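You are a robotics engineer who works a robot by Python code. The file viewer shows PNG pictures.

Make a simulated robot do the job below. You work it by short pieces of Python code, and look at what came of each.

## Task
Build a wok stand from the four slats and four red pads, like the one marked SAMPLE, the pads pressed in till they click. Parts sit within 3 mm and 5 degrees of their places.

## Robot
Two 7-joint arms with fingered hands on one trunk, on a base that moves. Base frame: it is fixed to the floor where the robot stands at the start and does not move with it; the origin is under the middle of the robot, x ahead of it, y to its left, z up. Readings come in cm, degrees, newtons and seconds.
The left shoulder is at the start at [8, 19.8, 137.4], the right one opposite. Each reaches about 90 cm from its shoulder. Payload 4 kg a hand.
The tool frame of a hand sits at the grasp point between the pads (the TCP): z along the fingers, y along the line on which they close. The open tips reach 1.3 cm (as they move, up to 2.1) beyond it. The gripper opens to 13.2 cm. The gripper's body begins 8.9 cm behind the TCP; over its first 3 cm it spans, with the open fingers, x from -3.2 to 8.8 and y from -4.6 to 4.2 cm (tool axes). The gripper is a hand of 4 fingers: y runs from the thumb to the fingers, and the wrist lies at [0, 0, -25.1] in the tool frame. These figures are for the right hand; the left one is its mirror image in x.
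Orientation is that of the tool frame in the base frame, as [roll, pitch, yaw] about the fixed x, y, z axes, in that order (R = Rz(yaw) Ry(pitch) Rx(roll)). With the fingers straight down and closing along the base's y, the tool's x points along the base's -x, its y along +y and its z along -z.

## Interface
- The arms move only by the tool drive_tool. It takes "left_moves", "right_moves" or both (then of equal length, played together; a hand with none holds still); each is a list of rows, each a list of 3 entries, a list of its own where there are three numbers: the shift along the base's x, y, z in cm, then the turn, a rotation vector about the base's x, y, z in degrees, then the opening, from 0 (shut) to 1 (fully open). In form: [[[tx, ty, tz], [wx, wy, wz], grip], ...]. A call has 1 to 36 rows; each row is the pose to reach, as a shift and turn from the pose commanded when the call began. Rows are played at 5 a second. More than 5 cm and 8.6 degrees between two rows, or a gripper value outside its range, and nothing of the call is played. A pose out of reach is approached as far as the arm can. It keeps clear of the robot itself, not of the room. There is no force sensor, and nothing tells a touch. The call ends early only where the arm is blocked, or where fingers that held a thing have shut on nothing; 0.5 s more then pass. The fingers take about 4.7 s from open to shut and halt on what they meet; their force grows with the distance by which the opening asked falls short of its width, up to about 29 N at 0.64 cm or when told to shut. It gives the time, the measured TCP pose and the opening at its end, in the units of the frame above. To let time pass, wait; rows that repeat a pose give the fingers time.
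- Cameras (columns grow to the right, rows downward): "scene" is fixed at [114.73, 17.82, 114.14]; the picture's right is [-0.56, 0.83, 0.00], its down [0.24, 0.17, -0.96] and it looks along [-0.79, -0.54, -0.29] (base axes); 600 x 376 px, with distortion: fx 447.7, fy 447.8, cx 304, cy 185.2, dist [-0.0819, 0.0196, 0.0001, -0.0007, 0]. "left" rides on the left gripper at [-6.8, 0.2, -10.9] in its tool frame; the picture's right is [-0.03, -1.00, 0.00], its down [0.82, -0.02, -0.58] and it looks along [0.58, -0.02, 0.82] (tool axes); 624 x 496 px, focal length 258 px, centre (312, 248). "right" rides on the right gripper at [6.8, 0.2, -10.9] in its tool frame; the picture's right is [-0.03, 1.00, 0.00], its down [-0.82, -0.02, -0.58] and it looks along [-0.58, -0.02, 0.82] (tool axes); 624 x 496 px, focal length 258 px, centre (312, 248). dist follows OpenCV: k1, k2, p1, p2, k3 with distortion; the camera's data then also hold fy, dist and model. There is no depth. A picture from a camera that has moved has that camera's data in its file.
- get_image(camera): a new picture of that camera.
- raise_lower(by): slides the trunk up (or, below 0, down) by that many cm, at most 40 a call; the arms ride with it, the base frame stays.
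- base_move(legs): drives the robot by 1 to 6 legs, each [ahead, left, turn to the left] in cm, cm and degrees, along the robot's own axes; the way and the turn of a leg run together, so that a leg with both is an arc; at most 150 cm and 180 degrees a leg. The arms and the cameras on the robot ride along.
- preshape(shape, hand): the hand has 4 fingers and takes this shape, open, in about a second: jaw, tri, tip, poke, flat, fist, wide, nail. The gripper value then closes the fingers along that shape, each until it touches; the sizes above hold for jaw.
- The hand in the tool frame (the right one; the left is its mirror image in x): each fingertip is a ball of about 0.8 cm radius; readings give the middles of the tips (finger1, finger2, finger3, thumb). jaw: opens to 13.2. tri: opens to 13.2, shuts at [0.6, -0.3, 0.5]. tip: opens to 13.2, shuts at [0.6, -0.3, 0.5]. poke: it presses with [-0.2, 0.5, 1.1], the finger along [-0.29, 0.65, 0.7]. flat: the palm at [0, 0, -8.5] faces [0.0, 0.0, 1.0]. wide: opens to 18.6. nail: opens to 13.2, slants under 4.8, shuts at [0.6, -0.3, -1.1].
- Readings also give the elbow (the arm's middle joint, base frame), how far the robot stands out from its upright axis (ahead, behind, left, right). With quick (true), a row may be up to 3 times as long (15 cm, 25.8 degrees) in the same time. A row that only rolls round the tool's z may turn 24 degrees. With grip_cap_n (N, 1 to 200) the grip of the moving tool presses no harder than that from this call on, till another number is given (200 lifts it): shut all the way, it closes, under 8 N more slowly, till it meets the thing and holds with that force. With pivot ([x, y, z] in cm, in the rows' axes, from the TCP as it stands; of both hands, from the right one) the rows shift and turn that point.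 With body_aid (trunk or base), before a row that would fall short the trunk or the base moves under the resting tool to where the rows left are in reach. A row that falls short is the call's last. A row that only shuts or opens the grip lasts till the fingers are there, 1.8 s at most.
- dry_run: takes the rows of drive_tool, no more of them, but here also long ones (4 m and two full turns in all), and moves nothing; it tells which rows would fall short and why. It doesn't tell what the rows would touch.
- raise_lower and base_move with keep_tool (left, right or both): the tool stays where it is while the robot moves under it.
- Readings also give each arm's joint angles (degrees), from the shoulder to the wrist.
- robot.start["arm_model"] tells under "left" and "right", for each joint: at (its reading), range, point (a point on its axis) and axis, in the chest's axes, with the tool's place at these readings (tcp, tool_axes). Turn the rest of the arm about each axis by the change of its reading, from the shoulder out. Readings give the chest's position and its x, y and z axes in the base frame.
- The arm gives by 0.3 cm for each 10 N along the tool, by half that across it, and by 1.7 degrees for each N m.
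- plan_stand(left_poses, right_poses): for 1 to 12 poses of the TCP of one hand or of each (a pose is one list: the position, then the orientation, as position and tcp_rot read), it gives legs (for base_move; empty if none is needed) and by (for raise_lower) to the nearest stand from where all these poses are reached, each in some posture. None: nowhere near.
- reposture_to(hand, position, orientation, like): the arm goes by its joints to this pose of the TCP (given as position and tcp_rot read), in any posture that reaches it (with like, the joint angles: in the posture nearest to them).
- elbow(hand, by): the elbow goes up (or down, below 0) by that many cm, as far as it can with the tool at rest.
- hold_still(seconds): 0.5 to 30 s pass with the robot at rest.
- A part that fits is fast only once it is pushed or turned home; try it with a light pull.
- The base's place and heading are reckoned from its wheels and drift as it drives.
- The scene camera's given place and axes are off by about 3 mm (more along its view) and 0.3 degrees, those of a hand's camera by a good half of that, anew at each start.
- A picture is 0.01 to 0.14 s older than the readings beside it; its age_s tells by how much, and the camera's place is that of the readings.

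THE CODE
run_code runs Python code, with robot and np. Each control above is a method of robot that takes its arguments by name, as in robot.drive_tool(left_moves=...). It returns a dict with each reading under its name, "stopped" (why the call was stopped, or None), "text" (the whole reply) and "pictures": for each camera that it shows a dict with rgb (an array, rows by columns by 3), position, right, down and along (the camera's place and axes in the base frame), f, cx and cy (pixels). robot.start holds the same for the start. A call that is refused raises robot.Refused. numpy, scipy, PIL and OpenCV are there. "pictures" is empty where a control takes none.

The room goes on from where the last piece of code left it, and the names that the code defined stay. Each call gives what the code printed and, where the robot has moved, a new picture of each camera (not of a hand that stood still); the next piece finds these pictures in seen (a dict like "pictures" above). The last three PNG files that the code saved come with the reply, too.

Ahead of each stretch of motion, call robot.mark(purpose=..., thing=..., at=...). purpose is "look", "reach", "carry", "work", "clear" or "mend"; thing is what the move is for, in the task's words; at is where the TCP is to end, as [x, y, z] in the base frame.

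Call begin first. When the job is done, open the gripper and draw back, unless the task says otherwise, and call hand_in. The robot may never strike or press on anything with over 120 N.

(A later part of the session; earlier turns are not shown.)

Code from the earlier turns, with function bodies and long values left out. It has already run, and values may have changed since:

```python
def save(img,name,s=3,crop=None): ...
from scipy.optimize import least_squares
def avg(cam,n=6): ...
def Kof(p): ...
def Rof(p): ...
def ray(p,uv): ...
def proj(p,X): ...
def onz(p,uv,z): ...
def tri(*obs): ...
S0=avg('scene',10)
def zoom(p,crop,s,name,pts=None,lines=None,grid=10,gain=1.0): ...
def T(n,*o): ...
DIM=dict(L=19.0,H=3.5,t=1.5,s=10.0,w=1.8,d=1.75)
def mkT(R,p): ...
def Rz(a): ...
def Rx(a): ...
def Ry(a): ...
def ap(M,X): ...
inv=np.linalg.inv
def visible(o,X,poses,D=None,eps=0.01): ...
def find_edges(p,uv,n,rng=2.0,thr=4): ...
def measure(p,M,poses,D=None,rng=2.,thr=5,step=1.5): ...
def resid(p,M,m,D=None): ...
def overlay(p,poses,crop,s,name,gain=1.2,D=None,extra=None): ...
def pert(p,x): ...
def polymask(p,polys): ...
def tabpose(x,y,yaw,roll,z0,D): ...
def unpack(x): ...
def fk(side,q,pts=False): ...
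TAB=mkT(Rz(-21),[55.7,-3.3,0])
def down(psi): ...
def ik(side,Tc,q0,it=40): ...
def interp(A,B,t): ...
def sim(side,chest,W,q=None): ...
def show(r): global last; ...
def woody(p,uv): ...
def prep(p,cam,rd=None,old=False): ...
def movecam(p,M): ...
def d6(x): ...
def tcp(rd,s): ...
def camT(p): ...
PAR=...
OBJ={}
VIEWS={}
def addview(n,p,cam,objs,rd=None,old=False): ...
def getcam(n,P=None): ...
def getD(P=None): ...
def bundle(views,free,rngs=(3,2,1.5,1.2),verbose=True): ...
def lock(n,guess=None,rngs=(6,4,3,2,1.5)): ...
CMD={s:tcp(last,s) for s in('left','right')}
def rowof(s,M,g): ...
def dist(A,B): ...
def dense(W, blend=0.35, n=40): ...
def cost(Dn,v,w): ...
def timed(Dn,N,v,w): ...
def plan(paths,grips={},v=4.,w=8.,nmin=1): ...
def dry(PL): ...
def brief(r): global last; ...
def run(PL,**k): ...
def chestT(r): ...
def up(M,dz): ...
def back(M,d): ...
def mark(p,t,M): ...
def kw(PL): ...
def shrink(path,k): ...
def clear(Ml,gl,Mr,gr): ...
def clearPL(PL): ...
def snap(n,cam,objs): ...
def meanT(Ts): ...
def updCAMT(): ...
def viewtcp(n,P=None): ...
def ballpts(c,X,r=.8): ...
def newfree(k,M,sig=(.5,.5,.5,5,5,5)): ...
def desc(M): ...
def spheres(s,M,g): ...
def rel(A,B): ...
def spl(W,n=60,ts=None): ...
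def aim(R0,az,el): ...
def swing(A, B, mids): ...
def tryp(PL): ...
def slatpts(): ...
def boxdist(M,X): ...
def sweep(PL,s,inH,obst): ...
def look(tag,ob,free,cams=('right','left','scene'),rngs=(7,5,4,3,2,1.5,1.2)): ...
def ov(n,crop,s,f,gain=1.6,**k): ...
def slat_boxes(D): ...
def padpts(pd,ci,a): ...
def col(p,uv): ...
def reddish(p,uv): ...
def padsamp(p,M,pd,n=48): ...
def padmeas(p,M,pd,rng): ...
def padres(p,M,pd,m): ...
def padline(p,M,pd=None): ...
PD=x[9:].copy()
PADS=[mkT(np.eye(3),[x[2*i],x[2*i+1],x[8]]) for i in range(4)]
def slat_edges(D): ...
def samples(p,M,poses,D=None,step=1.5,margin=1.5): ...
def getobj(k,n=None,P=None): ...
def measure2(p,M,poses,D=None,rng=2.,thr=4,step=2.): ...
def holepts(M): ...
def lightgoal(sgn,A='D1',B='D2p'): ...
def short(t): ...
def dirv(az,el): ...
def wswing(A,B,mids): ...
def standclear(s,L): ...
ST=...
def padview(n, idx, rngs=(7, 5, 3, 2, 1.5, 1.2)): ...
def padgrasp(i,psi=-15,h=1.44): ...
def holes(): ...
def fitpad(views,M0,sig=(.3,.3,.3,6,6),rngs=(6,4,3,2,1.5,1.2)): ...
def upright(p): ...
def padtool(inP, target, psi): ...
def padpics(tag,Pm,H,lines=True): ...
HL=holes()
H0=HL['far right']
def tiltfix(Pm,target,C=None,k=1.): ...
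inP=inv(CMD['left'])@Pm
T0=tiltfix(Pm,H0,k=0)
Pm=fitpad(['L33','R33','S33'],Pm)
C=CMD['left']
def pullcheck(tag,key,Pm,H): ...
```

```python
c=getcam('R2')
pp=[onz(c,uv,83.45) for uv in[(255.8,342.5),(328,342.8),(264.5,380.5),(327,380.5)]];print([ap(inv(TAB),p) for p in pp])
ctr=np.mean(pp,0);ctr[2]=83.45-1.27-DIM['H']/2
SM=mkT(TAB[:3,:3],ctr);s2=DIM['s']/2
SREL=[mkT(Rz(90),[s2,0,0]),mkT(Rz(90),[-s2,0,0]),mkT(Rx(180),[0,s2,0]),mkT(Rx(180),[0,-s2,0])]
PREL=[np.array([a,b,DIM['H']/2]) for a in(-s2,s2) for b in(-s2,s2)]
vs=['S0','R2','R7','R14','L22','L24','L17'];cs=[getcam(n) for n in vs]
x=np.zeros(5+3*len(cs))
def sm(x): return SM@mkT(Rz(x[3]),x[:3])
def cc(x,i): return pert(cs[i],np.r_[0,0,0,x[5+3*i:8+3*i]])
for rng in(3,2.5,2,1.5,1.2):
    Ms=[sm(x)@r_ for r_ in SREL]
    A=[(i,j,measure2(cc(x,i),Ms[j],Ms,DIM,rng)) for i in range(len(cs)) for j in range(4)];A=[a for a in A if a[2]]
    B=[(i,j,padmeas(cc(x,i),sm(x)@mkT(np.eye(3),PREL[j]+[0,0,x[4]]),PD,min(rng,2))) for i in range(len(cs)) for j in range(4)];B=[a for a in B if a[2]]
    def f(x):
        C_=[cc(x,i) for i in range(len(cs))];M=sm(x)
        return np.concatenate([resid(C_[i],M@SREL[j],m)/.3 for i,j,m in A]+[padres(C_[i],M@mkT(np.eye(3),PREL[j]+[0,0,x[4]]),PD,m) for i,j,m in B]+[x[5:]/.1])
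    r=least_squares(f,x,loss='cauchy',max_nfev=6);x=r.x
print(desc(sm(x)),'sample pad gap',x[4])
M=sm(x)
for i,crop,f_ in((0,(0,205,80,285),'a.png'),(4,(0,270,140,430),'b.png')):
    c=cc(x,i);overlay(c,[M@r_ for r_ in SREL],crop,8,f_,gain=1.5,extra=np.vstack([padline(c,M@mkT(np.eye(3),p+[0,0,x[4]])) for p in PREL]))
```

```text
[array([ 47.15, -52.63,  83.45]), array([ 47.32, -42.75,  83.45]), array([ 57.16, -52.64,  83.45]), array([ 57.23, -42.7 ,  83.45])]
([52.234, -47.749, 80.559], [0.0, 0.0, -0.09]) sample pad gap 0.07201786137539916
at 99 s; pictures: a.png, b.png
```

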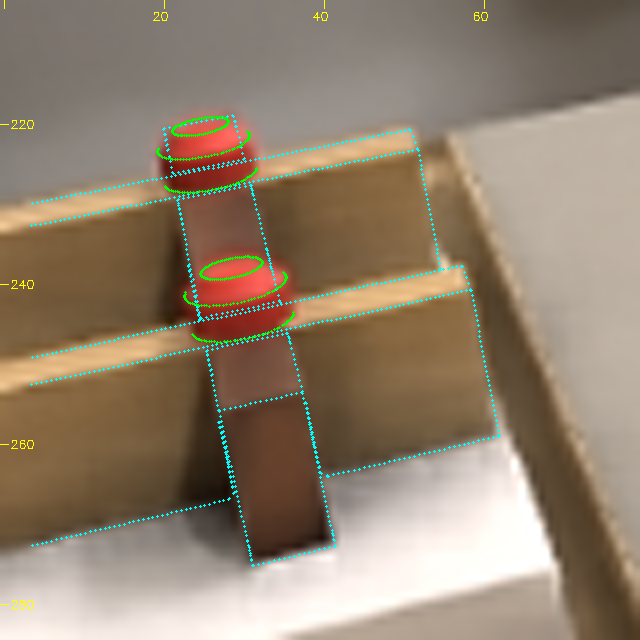

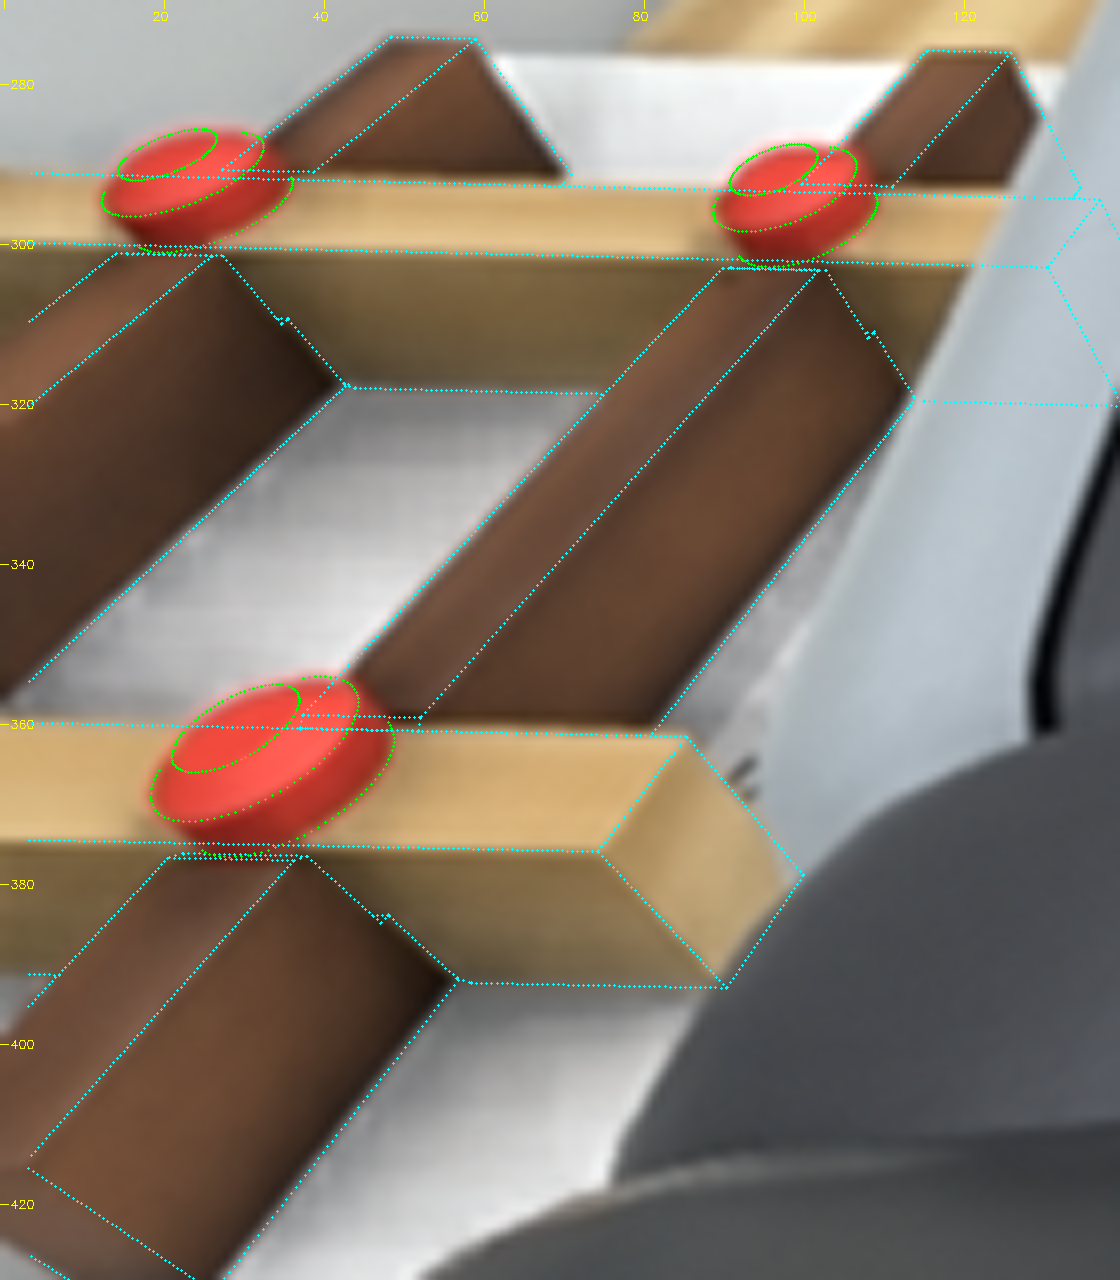

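```python
def padgrasp(i,psi=-15,h=1.42): return mkT(TAB[:3,:3]@down(psi),PADS[i][:3,3]+[0,0,h])@mkT(np.eye(3),[1.8,.1,0])
def release_and_go(i,dz,name):
    C=up(CMD['left'],dz);mark('clear','the red pad',up(C,2.5))
    run({'left':[(C,0.),(C,.26),(up(C,1),.26),(up(C,2.6),.26)]})
    Gp=padgrasp(i);mark('reach',name,Gp)
    m=interp(CMD['left'],up(Gp,2),.45);m[2,3]=85.5
    PL=plan({'left':spl([CMD['left'],m,up(Gp,2)])},v=4.4);t=tryp(PL);print(t,standclear('left',PL['left']))
    if t=='every row is in reach': run(PL)
release_and_go(1,-.25,'the second red pad')
def newstand(sfx):
    global ST
    new=[k[:2]+sfx for k in ST]
    for a,b in zip(ST,new): PAR[b]=PAR[a].copy();OBJ[b]=OBJ[a]
    ST=new
def check(tag,done,idx):
    global HL
    newstand('s'+tag);look(tag,ST,ST,cams=('right','scene'),rngs=(4,3,2,1.5,1.2));HL=holes()
    for h in done: print(h,rel(upright(HL[h]),fitpad(['R'+tag,'S'+tag],upright(HL[h]),sig=(.03,.03,.3,3,3),rngs=(3,2,1.5))))
    if idx:
        snap('L'+tag,'left',ST);padview('L'+tag,idx);CMD['left']=viewtcp('L'+tag);print(rel(CMD['left'],PADS[idx[0]]))
check('35',['far right'],[1,2,3])
zoom(VIEWS['R35'][0],(180,50,450,240),4,'a.png',gain=1.6)
```

```text
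t 101.4 stopped None chest z 125.95
left tab [ 20.14 -55.77  85.07] err [-0.15 -0.15  0.14] [-0.05 -0.02  0.06] open 3.7 q [-40.3, 34.6, 16.9, 55.9, 42.0, -129.9, -82.2] tips [[-1.78, 2.62, 0.49], [1.8, 2.51, 0.49], [1.82, -2.47, 0.47], [-1.88, -2.62, 0.47]]
right tab [ 15.04 -64.18  85.32] err [-0.   -0.03  0.  ] [-0.01  0.14  0.16] open 5.97 q [34.2, 8.5, 64.4, 1.1, 112.8, -146.4, 27.9] tips [[1.84, 3.69, 0.42], [-1.71, 3.69, 0.49], [-1.83, -3.72, 0.45], [1.88, -3.81, 0.54]]
every row is in reach [ 2.4  2.6  2.9  3.1  3.1  3.5  6.2  9.6 12.8 16.1 19.7 23.5 26.  27. ]
t 105.4 stopped None chest z 126.29
left tab [20.43 -6.08 81.9 ] err [-0.09 -0.17  0.05] [-0.44  0.07 -0.1 ] open 3.71 q [17.9, 11.5, 31.4, 67.7, 56.9, -143.2, -66.5] tips [[-1.82, 2.51, 0.56], [1.8, 2.51, 0.49], [1.82, -2.47, 0.47], [-1.88, -2.62, 0.47]]
right tab [ 15.08 -64.12  85.34] err [0.06 0.01 0.02] [-0.01  0.14  0.06] open 5.97 q [34.3, 8.9, 63.7, 1.1, 112.4, -146.1, 27.4] tips [[1.84, 3.69, 0.42], [-1.71, 3.69, 0.49], [-1.83, -3.72, 0.45], [1.88, -3.81, 0.54]]
D1s35 [50.36, -59.039, -17.701] +- [0.01 0.02 0.08]
D2s35 [53.449, -49.547, -17.52] +- [0.01 0.02 0.11]
L1s35 [56.603, -55.836, -108.068] +- [0.01 0.02 0.05]
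L2s35 [47.165, -52.746, 72.352] +- [0.01 0.02 0.06]
vR35 [0.078, -0.076, 0.0, -0.004, 0.118, 0.052] +- [0.02 0.02 0.02 0.03 0.04 0.04]
n 1047 med 0.10437327877868242
pad fit [-0.1  -0.03  0.06 -0.08  0.58] +- [0.01 0.02 0.01 0.82 0.83] [106, 98]
far right ([-0.113, -0.032, 0.064], [-0.08, 0.58, -0.0])
L35 [-0.12 -0.11  0.02  0.05 -0.13  0.04] med 0.09501686391124128 219
([-1.779, -0.344, 3.43], [-179.52, 0.08, -36.2])
at 105 s; pictures: scene, left, a.png
```

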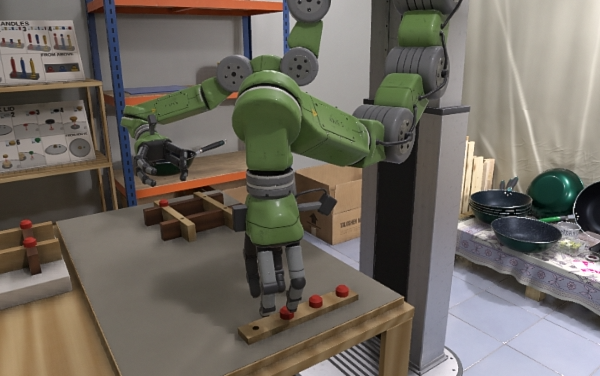

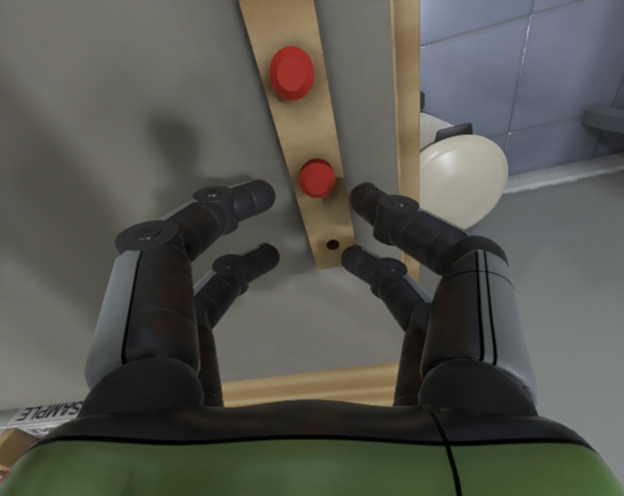

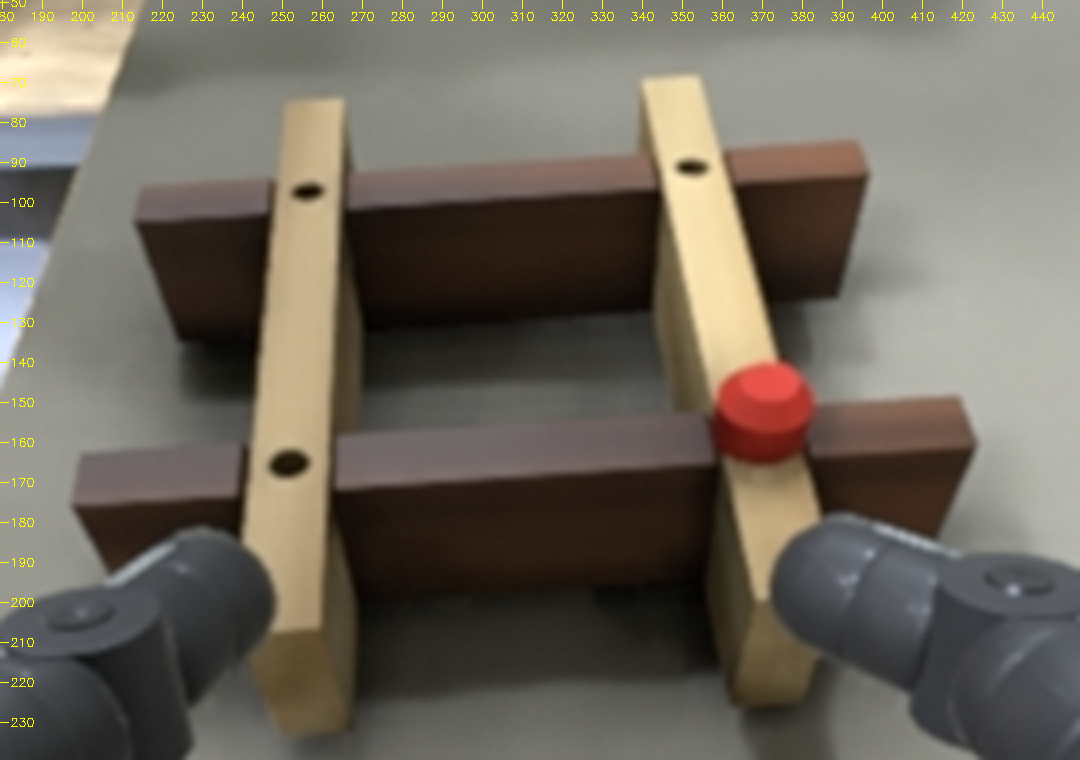

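```python
H=HL['far right'];Pq=fitpad(['R35'],upright(H),sig=(.3,.03,.3,3,3),rngs=(3,2,1.5));print(rel(upright(H),Pq))
Ps=fitpad(['S35'],upright(H),sig=(.3,.03,.3,3,3),rngs=(3,2,1.5));print(rel(upright(H),Ps))
c=getcam('R35');ov('R35',(330,60,430,200),8,'a.png',extra=np.vstack([padline(c,upright(H+[0,0,.06])),holepts(getobj(ST[2]))]))
c=getcam('S35');ov('S35',(140,190,200,245),16,'b.png',extra=padline(c,upright(H+[0,0,.06])))
```

```text
pad fit [-0.1  -0.    0.03 -0.59  0.76] +- [0.01 0.03 0.03 0.84 0.83] [106]
([-0.109, -0.01, 0.034], [-0.59, 0.76, -0.0])
pad fit [-0.09  0.    0.07  1.98  0.71] +- [0.04 0.03 0.03 2.07 2.  ] [97]
([-0.098, 0.029, 0.07], [1.98, 0.71, 0.01])
at 105 s; pictures: a.png, b.png
```

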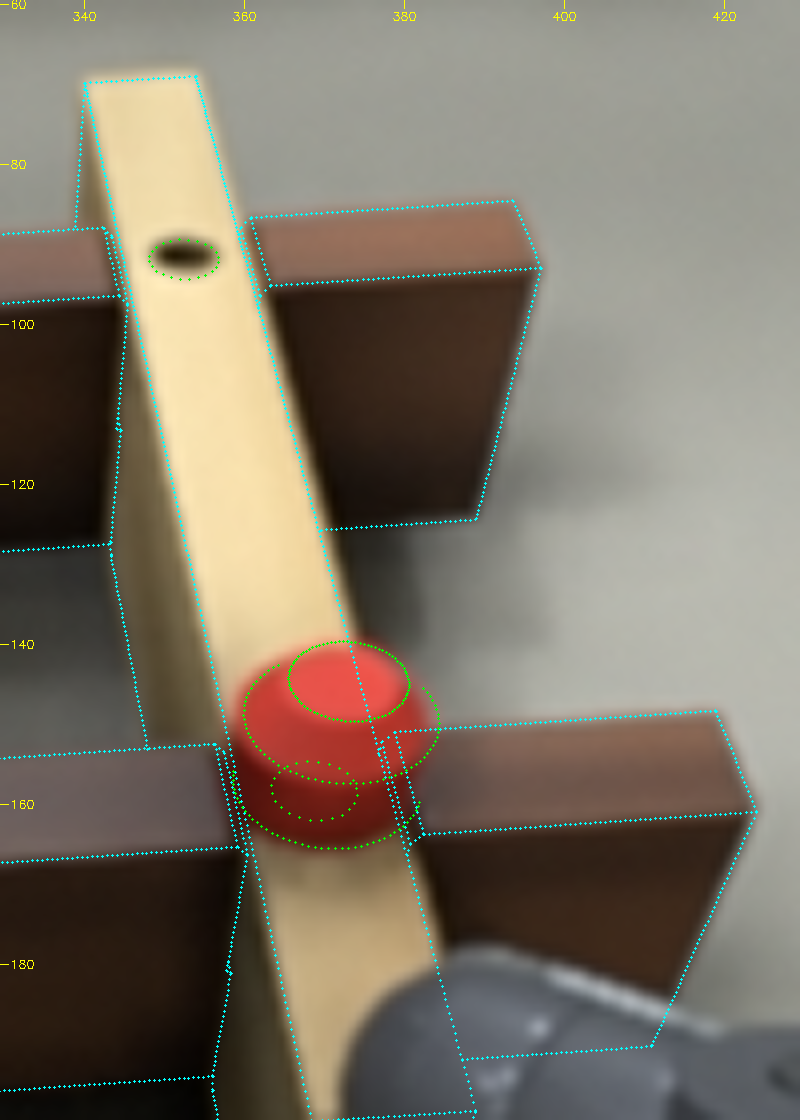

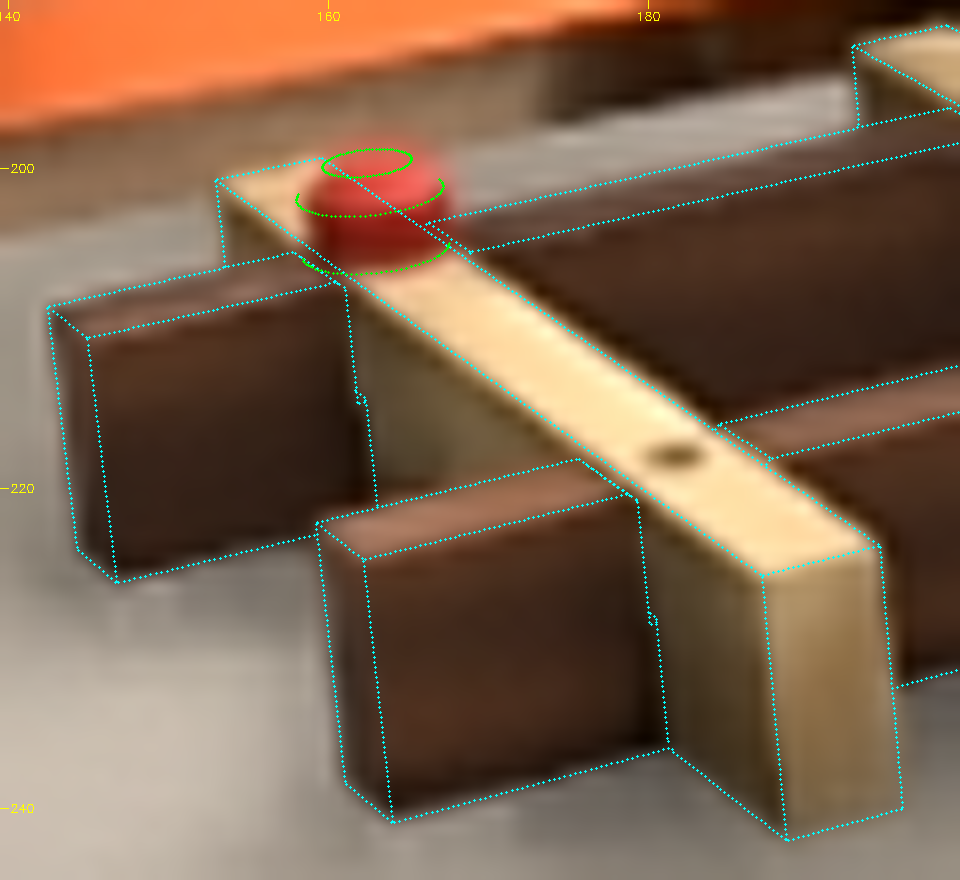

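```python
def pick(i,tag,hole,name,h=1.38):
    global Pm,inP
    Gp=padgrasp(i,h=h);mark('reach',name,Gp)
    run({'left':[(up(Gp,1.4),.26),(up(Gp,.6),.26),(up(Gp,.1),.26),(Gp,.26),(Gp,0.)]},grip_cap_n=12)
    robot.mark(purpose='carry',thing=name,at=[round(float(v),1) for v in HL[hole]+[0,0,1.4]])
    C=CMD['left'];run({'left':[(up(C,d),0.) for d in(.5,1.3,2.6,4.2)]})
    snap('L'+tag,'left',ST);snap('S'+tag,'scene',ST)
    if i<3: padview('L'+tag,list(range(i+1,4)))
    CMD['left']=viewtcp('L'+tag)
    Pm=fitpad(['L'+tag]+(['S'+tag] if i<3 else []),upright(ap(CMD['left'],[-1.86,-.1,1.35])));print(desc(Pm),ap(inv(CMD['left']),Pm[:3,3]))
    inP=inv(CMD['left'])@Pm
    c=getcam('L'+tag);overlay(c,[],(250,130,380,240),7,'a.png',gain=1.5,extra=padline(c,Pm))
pick(1,'36','near right','the second red pad')
```

```text
t 109.1 stopped None chest z 126.29
left tab [20.52 -5.93 79.96] err [ 0.05 -0.06  0.15] [ 0.36 -0.01  0.4 ] open 0.99 q [17.7, 12.7, 27.5, 67.7, 52.1, -137.9, -70.1] tips [[-1.81, 1.39, 0.53], [1.82, 0.64, 0.54], [1.72, -0.49, 0.53], [-1.91, -1.6, 0.48]]
right tab [ 15.07 -64.13  85.34] err [ 0.08 -0.08 -0.04] [0.14 0.1  0.13] open 5.97 q [34.3, 8.9, 63.7, 1.1, 112.4, -146.1, 27.4] tips [[1.84, 3.69, 0.42], [-1.71, 3.69, 0.49], [-1.83, -3.72, 0.45], [1.88, -3.81, 0.54]]
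t 110.4 stopped stopped in row 4 (left hand): the held thing left the tool; the commanded pose is now the measured one chest z 126.29
left tab [20.69 -5.75 84.17] err [0.28 0.05 0.16] [ 0.3  -0.09  0.4 ] open 0.01 q [17.7, 11.0, 36.0, 65.8, 59.7, -147.8, -62.5] tips [[-1.81, 0.56, 0.53], [1.83, 0.7, 0.55], [1.75, -0.69, 0.69], [-1.8, -0.91, 0.42]]
right tab [ 15.07 -64.13  85.35] err [ 0.08 -0.08 -0.03] [0.14 0.1  0.13] open 5.97 q [34.3, 8.9, 63.7, 1.1, 112.4, -146.1, 27.4] tips [[1.84, 3.69, 0.42], [-1.71, 3.69, 0.49], [-1.83, -3.72, 0.45], [1.88, -3.81, 0.54]]
time: 110.4
left_position: [72.96, -16.08, 84.17]
left_tcp_rot: [-179.7, 0.1, -35.6]
left_opening: 0.01
left_shape: tri
left_fingertips: [[-1.81, 0.56, 0.53], [1.83, 0.7, 0.55], [1.75, -0.69, 0.69], [-1.8, -0.91, 0.42]]
left_joint angles: [17.7, 11.0, 36.0, 65.8, 59.7, -147.8, -62.5]
left_elbow: [43.27, -14.43, 100.78]
right_position: [46.79, -68.57, 85.35]
right_tcp_rot: [-179.4, -65.1, 68.5]
right_opening: 5.97
right_shape: jaw
right_fingertips: [[1.84, 3.69, 0.42], [-1.71, 3.69, 0.49], [-1.83, -3.72, 0.45], [1.88, -3.81, 0.54]]
right_joint angles: [34.3, 8.9, 63.7, 1.1, 112.4, -146.1, 27.4]
right_elbow: [22.48, -66.5, 107.99]
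left joints allow a turn about the tool's z of: [120.0, -250.0]
trunk travel left (down, up): [-67.1, 16.9]
robot x, y, heading: [10.42, -28.77, -21.0]
stands out: [59.5, 27.5, 40.3, 52.4]
chest position: [10.77, -29.15, 126.29]
chest axes: [[0.934, -0.3572, -0.0024], [0.3572, 0.934, 0.0003], [0.0022, -0.0011, 1.0]]
stopped in row 4 (left hand): the held thing left the tool; the commanded pose is now the measured one
L36 [-0.31 -0.05 -0.06  0.05 -0.03 -0.01] med 0.06891955667637072 108
pad fit [  0.1   -0.3    0.03  -2.45 -20.08] +- [0.11 0.06 0.29 6.08 3.02] [11]
([19.164, -5.637, 82.834], [-2.56, -20.07, 0.45]) [-1.4   0.13  1.27]
at 110 s; pictures: scene, left, a.png
```

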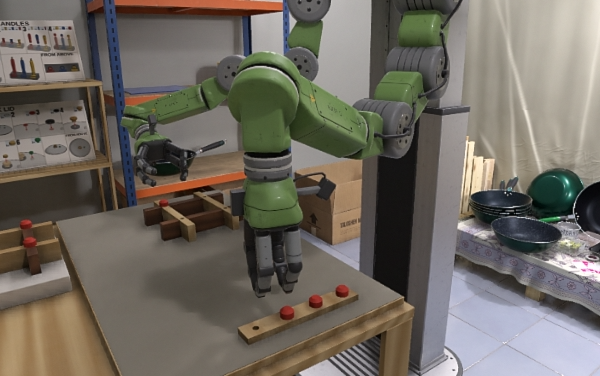

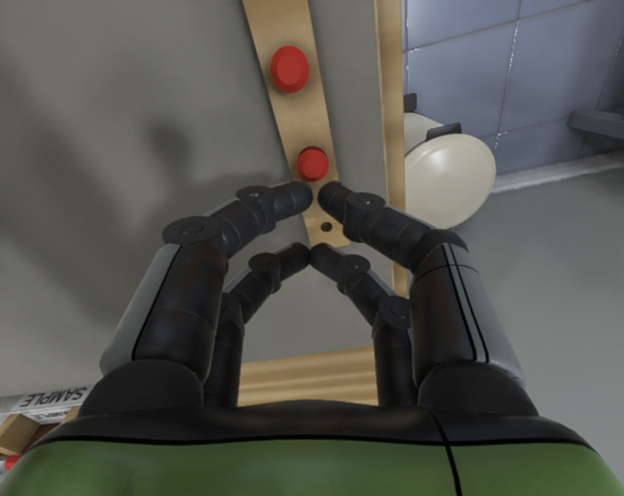

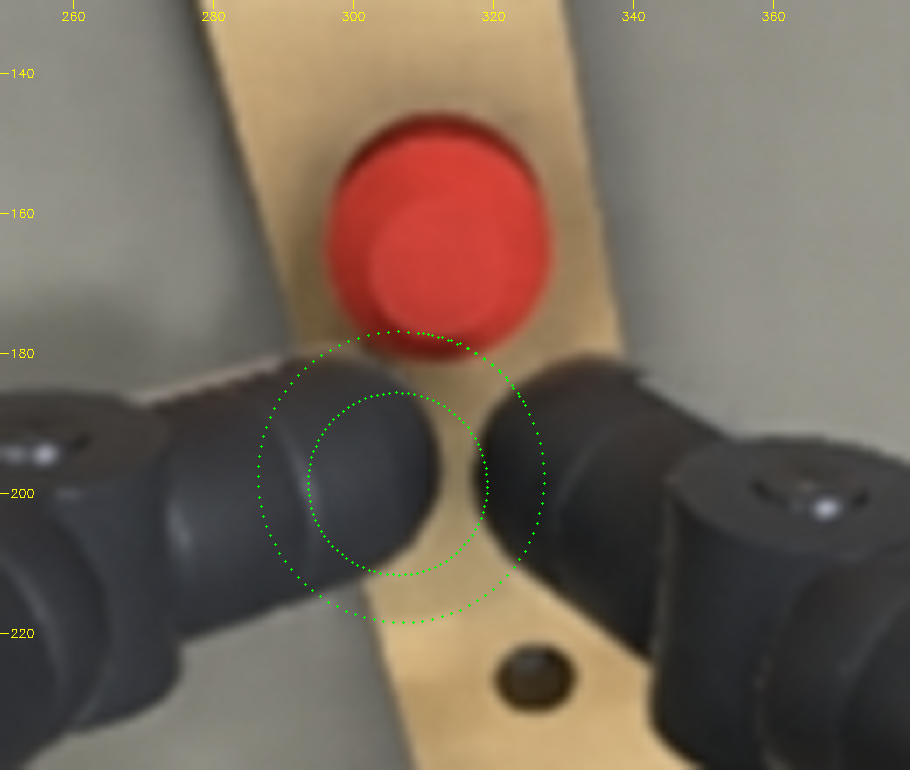

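```python
Pq=fitpad(['L36','S36'],upright(PADS[1][:3,3]));print(rel(upright(PADS[1][:3,3]),Pq))
for i in(2,3): print(i,rel(upright(PADS[i][:3,3]),fitpad(['S36'],upright(PADS[i][:3,3]),sig=(.3,.3,.02,1,1))))
print('pad in tool',ap(inv(CMD['left']),Pq[:3,3]))
c=getcam('S36');overlay(c,[],(230,270,365,350),9,'b.png',extra=np.vstack([padline(c,M) for M in PADS[1:]]))
d=np.abs(VIEWS['S36'][0]['fl']/VIEWS['S36'][0]['fl'][340:370,150:200].mean()-S0['fl']/S0['fl'][340:370,150:200].mean())*300
save(np.clip(d,0,255).astype(np.uint8),'c.png',6,(220,260,380,360))
c=getcam('L36');overlay(c,[],(250,130,380,240),7,'a.png',gain=1.5,extra=padline(c,Pq))
```

```text
pad fit [ 0.03  0.05  0.    0.07 -0.41] +- [0.01 0.01 0.01 0.63 0.59] [108, 104]
([0.032, 0.055, 0.0], [0.07, -0.41, -0.0])
pad fit [ 0.    0.   -0.    0.31 -0.53] +- [0.03 0.03 0.02 0.92 1.03] [100]
2 ([0.012, 0.005, -0.001], [0.31, -0.53, -0.0])
pad fit [ 0.    0.   -0.    0.53 -0.26] +- [0.03 0.03 0.02 1.12 0.9 ] [102]
3 ([0.008, 0.011, -0.001], [0.53, -0.26, -0.0])
pad in tool [-1.86 -0.1   5.68]
at 110 s; pictures: b.png, c.png, a.png
```

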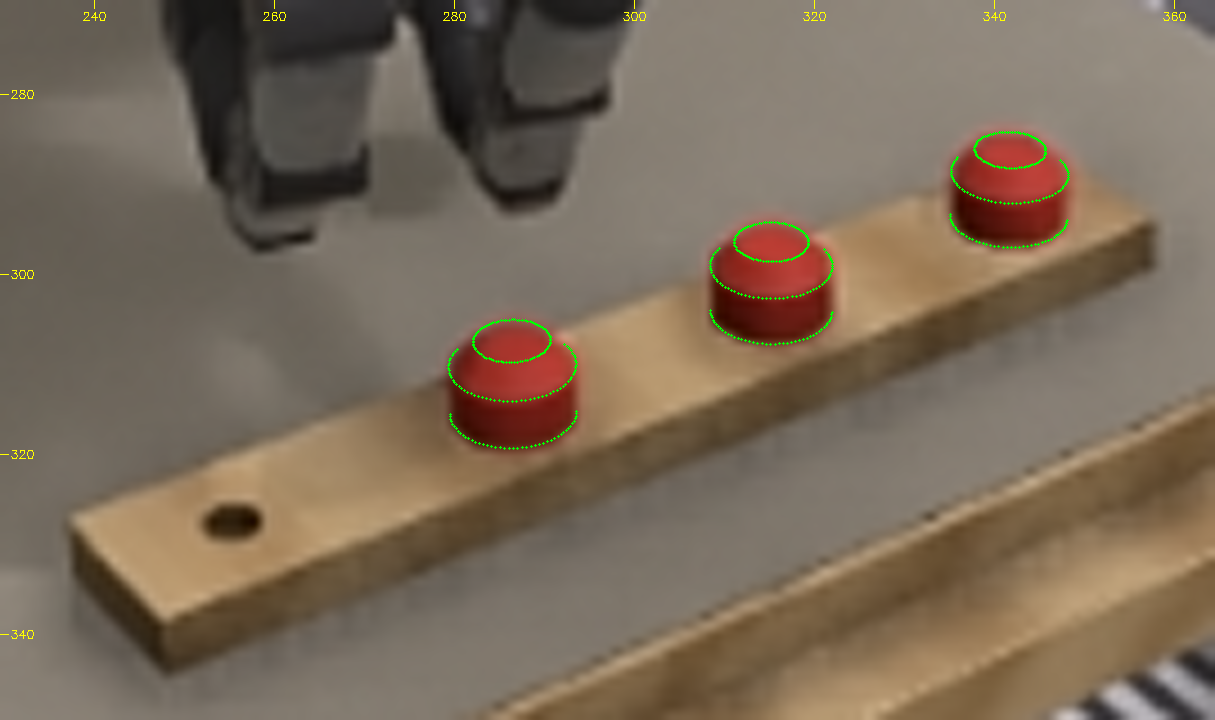

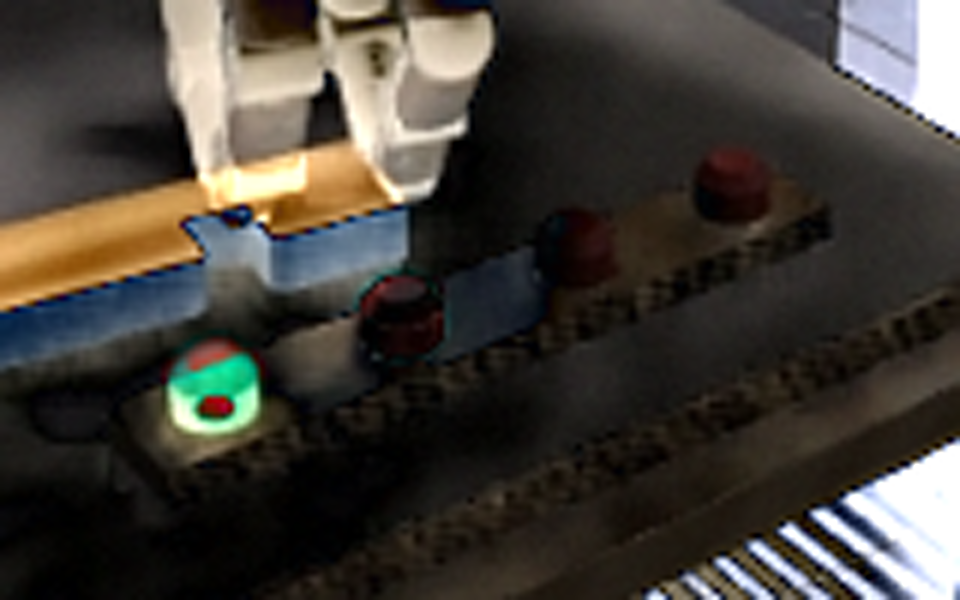

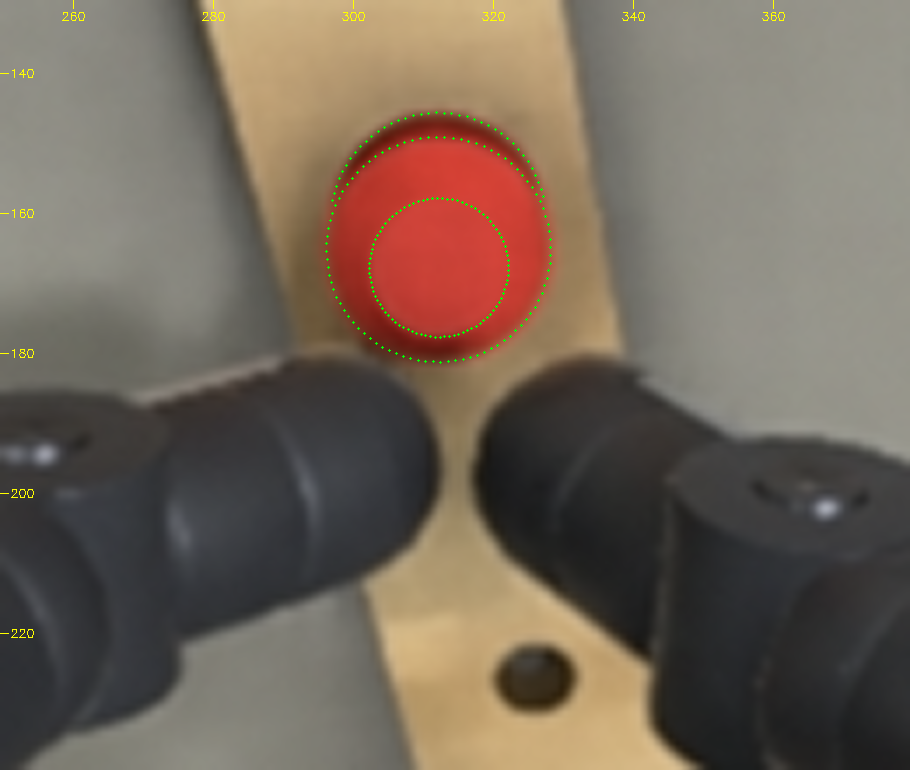

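```python
PADS[1]=mkT(np.eye(3),Pq[:3,3])
PINCH=np.array([-1.82,-.08,.5])
def padgrasp(i,psi=-12,h=.76):
    R=TAB[:3,:3]@down(psi)@Ry(5);return mkT(R,PADS[i][:3,3]+[0,0,h]-R@PINCH)
def lookpad(tag,idx):
    snap('L'+tag,'left',ST);snap('S'+tag,'scene',ST);padview('L'+tag,idx);CMD['left']=viewtcp('L'+tag)
def pinchrel(i): return TAB[:3,:3].T@(ap(CMD['left'],PINCH)-PADS[i][:3,3])
Gp=padgrasp(1);mark('mend','the second red pad',Gp)
C=CMD['left']
run({'left':[(C,.26)]+[(interp(C,Gp,k),.26) for k in(.2,.5,.8,.95,1)]})
lookpad('37',[1,2]);print('pinch rel pad base',pinchrel(1))
zoom(VIEWS['S37'][0],(230,260,330,340),10,'b.png',gain=1.6)
```

```text
t 112.6 stopped None chest z 126.29
left tab [20.4  -5.65 79.85] err [-0.05  0.09  0.01] [-0.08  0.05 -0.11] open 3.35 q [19.5, 8.9, 28.2, 72.1, 51.5, -132.6, -72.0] tips [[-1.79, 2.59, 0.58], [1.79, 2.5, 0.54], [1.77, -2.46, 0.52], [-1.84, -2.51, 0.65]]
right tab [ 15.09 -64.12  85.34] err [ 0.1  -0.08 -0.04] [0.14 0.1  0.13] open 5.97 q [34.3, 9.0, 63.7, 1.1, 112.4, -146.1, 27.4] tips [[1.84, 3.69, 0.42], [-1.71, 3.69, 0.49], [-1.83, -3.72, 0.45], [1.88, -3.81, 0.54]]
L37 [-0.11 -0.07 -0.04  0.02 -0.01 -0.01] med 0.11637591173543557 220
pinch rel pad base [ 0.04 -0.02  0.72]
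at 113 s; pictures: scene, left, b.png
```

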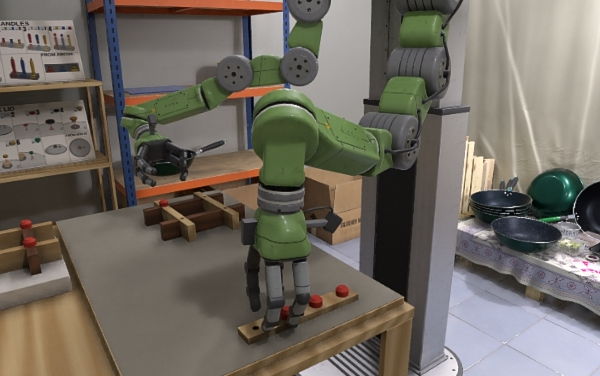

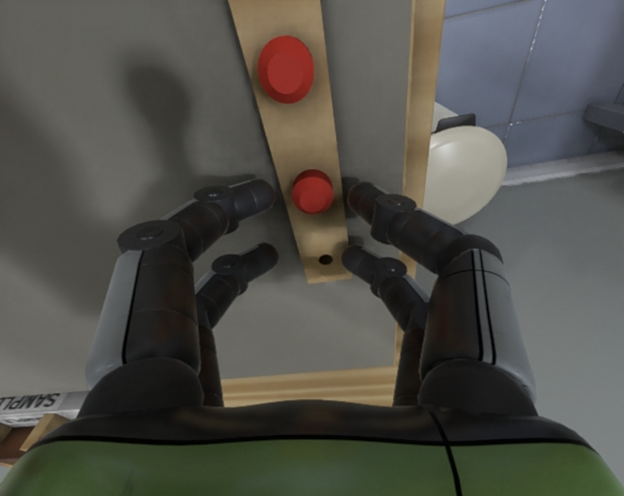

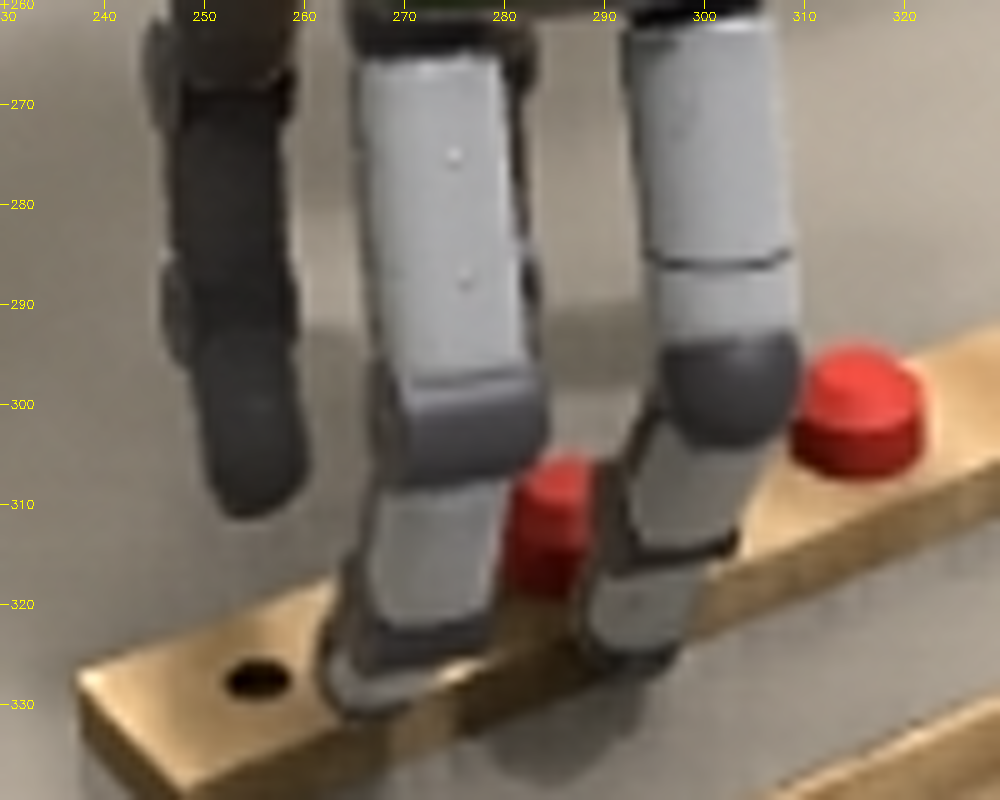

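```python
C=CMD['left'];run({'left':[(C,0.)]},grip_cap_n=10)
lookpad('38',[2]);Pm=fitpad(['L38','S38'],upright(PADS[1][:3,3]));print(rel(upright(PADS[1][:3,3]),Pm),ap(inv(CMD['left']),Pm[:3,3]),pinchrel(1))
def liftpad(i,tag,hole,name):
    global Pm,inP
    robot.mark(purpose='carry',thing=name,at=[round(float(v),1) for v in HL[hole]+[0,0,1.4]])
    C=CMD['left'];i0=inv(C)@Pm;r=run({'left':[(up(C,d),0.) for d in(.3,.7,1.3,2.6,4.2)]})
    snap('L'+tag,'left',ST);snap('S'+tag,'scene',ST)
    if i<3: padview('L'+tag,list(range(i+1,4)))
    CMD['left']=viewtcp('L'+tag)
    Pm=fitpad(['L'+tag]+(['S'+tag] if i<3 else []),CMD['left']@i0);print(desc(Pm),ap(inv(CMD['left']),Pm[:3,3]))
    inP=inv(CMD['left'])@Pm
    c=getcam('L'+tag);overlay(c,[],(250,130,380,240),7,'a.png',gain=1.5,extra=padline(c,Pm))
if pinchrel(1)[2]<.9: liftpad(1,'39','near right','the second red pad')
```

```text
t 114.7 stopped None chest z 126.29
left tab [20.39 -5.64 79.9 ] err [-0.08  0.13  0.1 ] [ 0.1  -0.   -0.08] open 0.96 q [19.5, 8.9, 28.2, 72.2, 51.4, -132.6, -72.0] tips [[-1.74, 1.69, 0.6], [1.82, 0.68, 0.45], [1.85, -0.41, 0.36], [-1.86, -1.42, 0.47]]
right tab [ 15.08 -64.12  85.35] err [ 0.09 -0.08 -0.03] [0.14 0.1  0.13] open 5.97 q [34.3, 8.9, 63.7, 1.1, 112.4, -146.1, 27.4] tips [[1.84, 3.69, 0.42], [-1.71, 3.69, 0.49], [-1.83, -3.72, 0.45], [1.88, -3.81, 0.54]]
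L38 [-0.14 -0.11 -0.02  0.03 -0.01 -0.01] med 0.11350982106950093 111
pad fit [-0.08 -0.21  0.08  5.38 -0.88] +- [0.01 0.01 0.02 0.62 0.49] [101, 42]
([-0.067, -0.13, 0.082], [5.38, -0.88, -0.04]) [-1.93  0.04  1.13] [ 0.01 -0.02  0.72]
t 116.2 stopped None chest z 126.29
left tab [20.48 -5.61 84.22] err [0.03 0.12 0.22] [-0.05  0.11 -0.23] open 1.05 q [19.5, 7.3, 36.1, 71.2, 58.7, -142.6, -64.6] tips [[-1.81, 1.53, 0.5], [1.82, 0.68, 0.45], [1.85, -0.41, 0.36], [-1.86, -1.42, 0.47]]
right tab [ 15.07 -64.13  85.35] err [ 0.08 -0.08 -0.03] [0.14 0.1  0.13] open 5.97 q [34.3, 9.0, 63.7, 1.1, 112.4, -146.1, 27.4] tips [[1.84, 3.69, 0.42], [-1.71, 3.69, 0.49], [-1.83, -3.72, 0.45], [1.88, -3.81, 0.54]]
L39 [-0.23 -0.07 -0.01  0.03 -0.03 -0.02] med 0.11986859803546461 115
pad fit [ 0.02  0.1   0.03 -3.21  0.79] +- [0.01 0.01 0.01 0.55 0.48] [105, 47]
([18.701, -5.382, 82.759], [2.31, -0.03, -0.15]) [-1.93 -0.01  1.1 ]
at 116 s; pictures: scene, left, a.png
```

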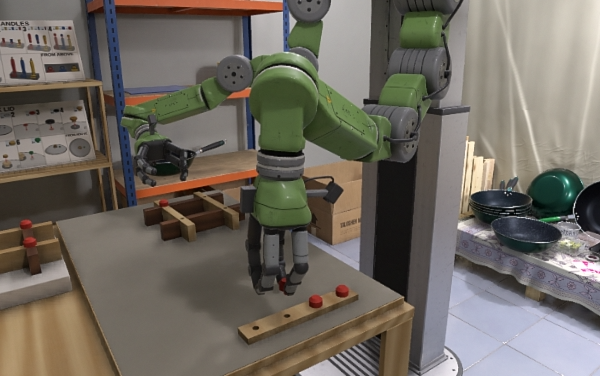

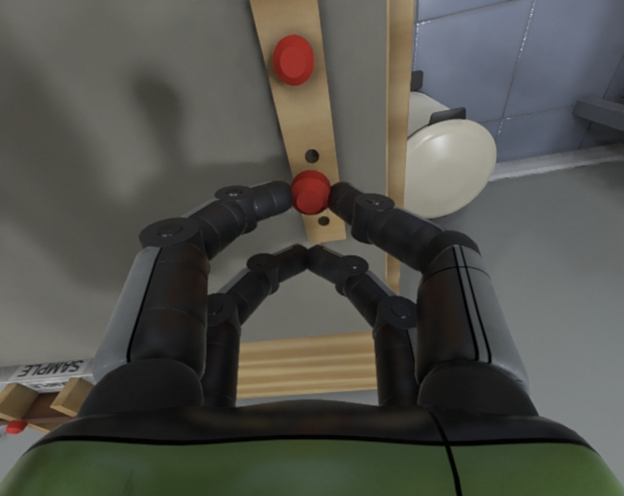

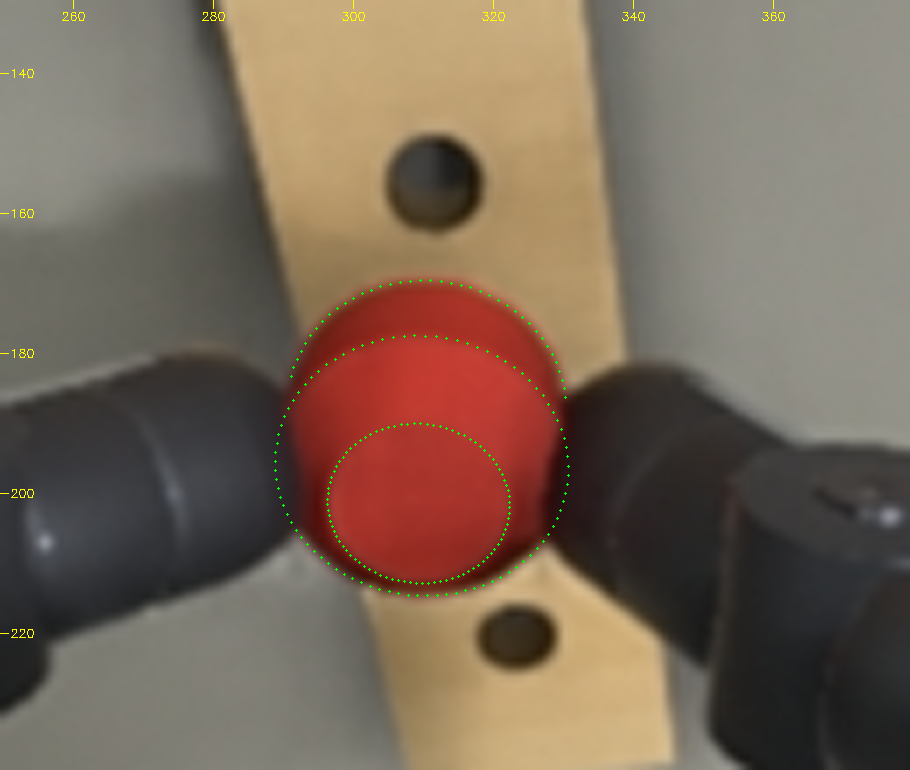

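```python
def meas(tag,H,M0=None,rngs=(5,4,3,2,1.5,1.2)):
    global Pm,inP
    look(tag,ST,[],rngs=rngs)
    Pm=fitpad([c+tag for c in 'LRS'],CMD['left']@inP if M0 is None else M0);inP=inv(CMD['left'])@Pm
    print('PAD rel hole',rel(upright(H),Pm),'tip',ap(inv(upright(H))@Pm,[0,0,-.8]),'in hand',inP[:3,3])
def carrypad(hole,psi,tag):
    H=HL[hole]
    PL=plan({'left':[padtool(inP,H+[0,0,3.5],psi),padtool(inP,H+[0,0,1.4],psi)]},v=4.2)
    PL['left']=PL['left'][:-1]+[(interp(PL['left'][-2][0],PL['left'][-1][0],.6),0.),PL['left'][-1]]
    print([np.round(desc(M@inP)[0],1).tolist() for M,g in PL['left']])
    c=clearPL(PL);t=tryp({'left':PL['left']+[(padtool(inP,H-[0,0,1.],psi),0.)]});print(t)
    if t=='every row is in reach' and c>1.5:
        run(PL);meas(tag,H,rngs=(6,4,3,2,1.5,1.2));padpics(tag,Pm,H)
carrypad('near right',-42,'40')
```

```text
[[18.5, -6.6, 82.8], [17.9, -9.6, 82.9], [17.2, -13.5, 83.0], [16.5, -17.4, 83.2], [15.8, -21.3, 83.3], [15.2, -25.2, 83.5], [14.5, -29.1, 83.6], [13.8, -33.0, 83.7], [13.1, -36.9, 83.9], [12.4, -40.8, 84.0], [11.7, -44.7, 84.1], [11.1, -48.6, 84.3], [10.4, -52.5, 84.4], [10.1, -54.2, 83.4], [10.1, -54.2, 82.8], [10.1, -54.2, 82.4]]
clear [49.2 46.1 42.2 38.2 34.3 30.5 26.7 22.8 18.9 15.  11.1  7.4  4.   2.2
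  2.   1.9]
every row is in reach
t 120.5 stopped None chest z 126.17
left tab [ 11.42 -55.19  83.63] err [0.03 0.2  0.  ] [-0.06  0.14  0.28] open 1.05 q [-42.8, 10.4, 37.0, 64.0, 51.9, -134.0, -38.6] tips [[-1.81, 1.53, 0.5], [1.82, 0.68, 0.45], [1.85, -0.41, 0.36], [-1.86, -1.42, 0.47]]
right tab [ 14.99 -64.16  85.21] err [-0.01 -0.08 -0.17] [0.14 0.1  0.13] open 5.97 q [34.2, 8.9, 63.7, 1.1, 112.3, -146.0, 27.4] tips [[1.84, 3.69, 0.42], [-1.71, 3.69, 0.49], [-1.83, -3.72, 0.45], [1.88, -3.81, 0.54]]
vR40 [-0.119, 0.032, -0.045, -0.06, 0.014, -0.013] +- [0.01 0.01 0.01 0.03 0.03 0.02]
vL40 [-0.064, -0.007, 0.021, 0.008, 0.129, 0.075] +- [0.01 0.01 0.01 0.03 0.02 0.02]
n 2232 med 0.0957587837773012
pad fit [ 0.01  0.01 -0.01 -0.37 -0.02] +- [0.01 0.   0.01 0.6  0.55] [100, 27, 45]
PAD rel hole ([0.032, 0.153, 1.33], [-0.46, -0.08, -29.84]) tip [0.03 0.15 0.53] in hand [-1.92 -0.01  1.11]
at 121 s; pictures: scene, left, a.png, b.png, c.png
```

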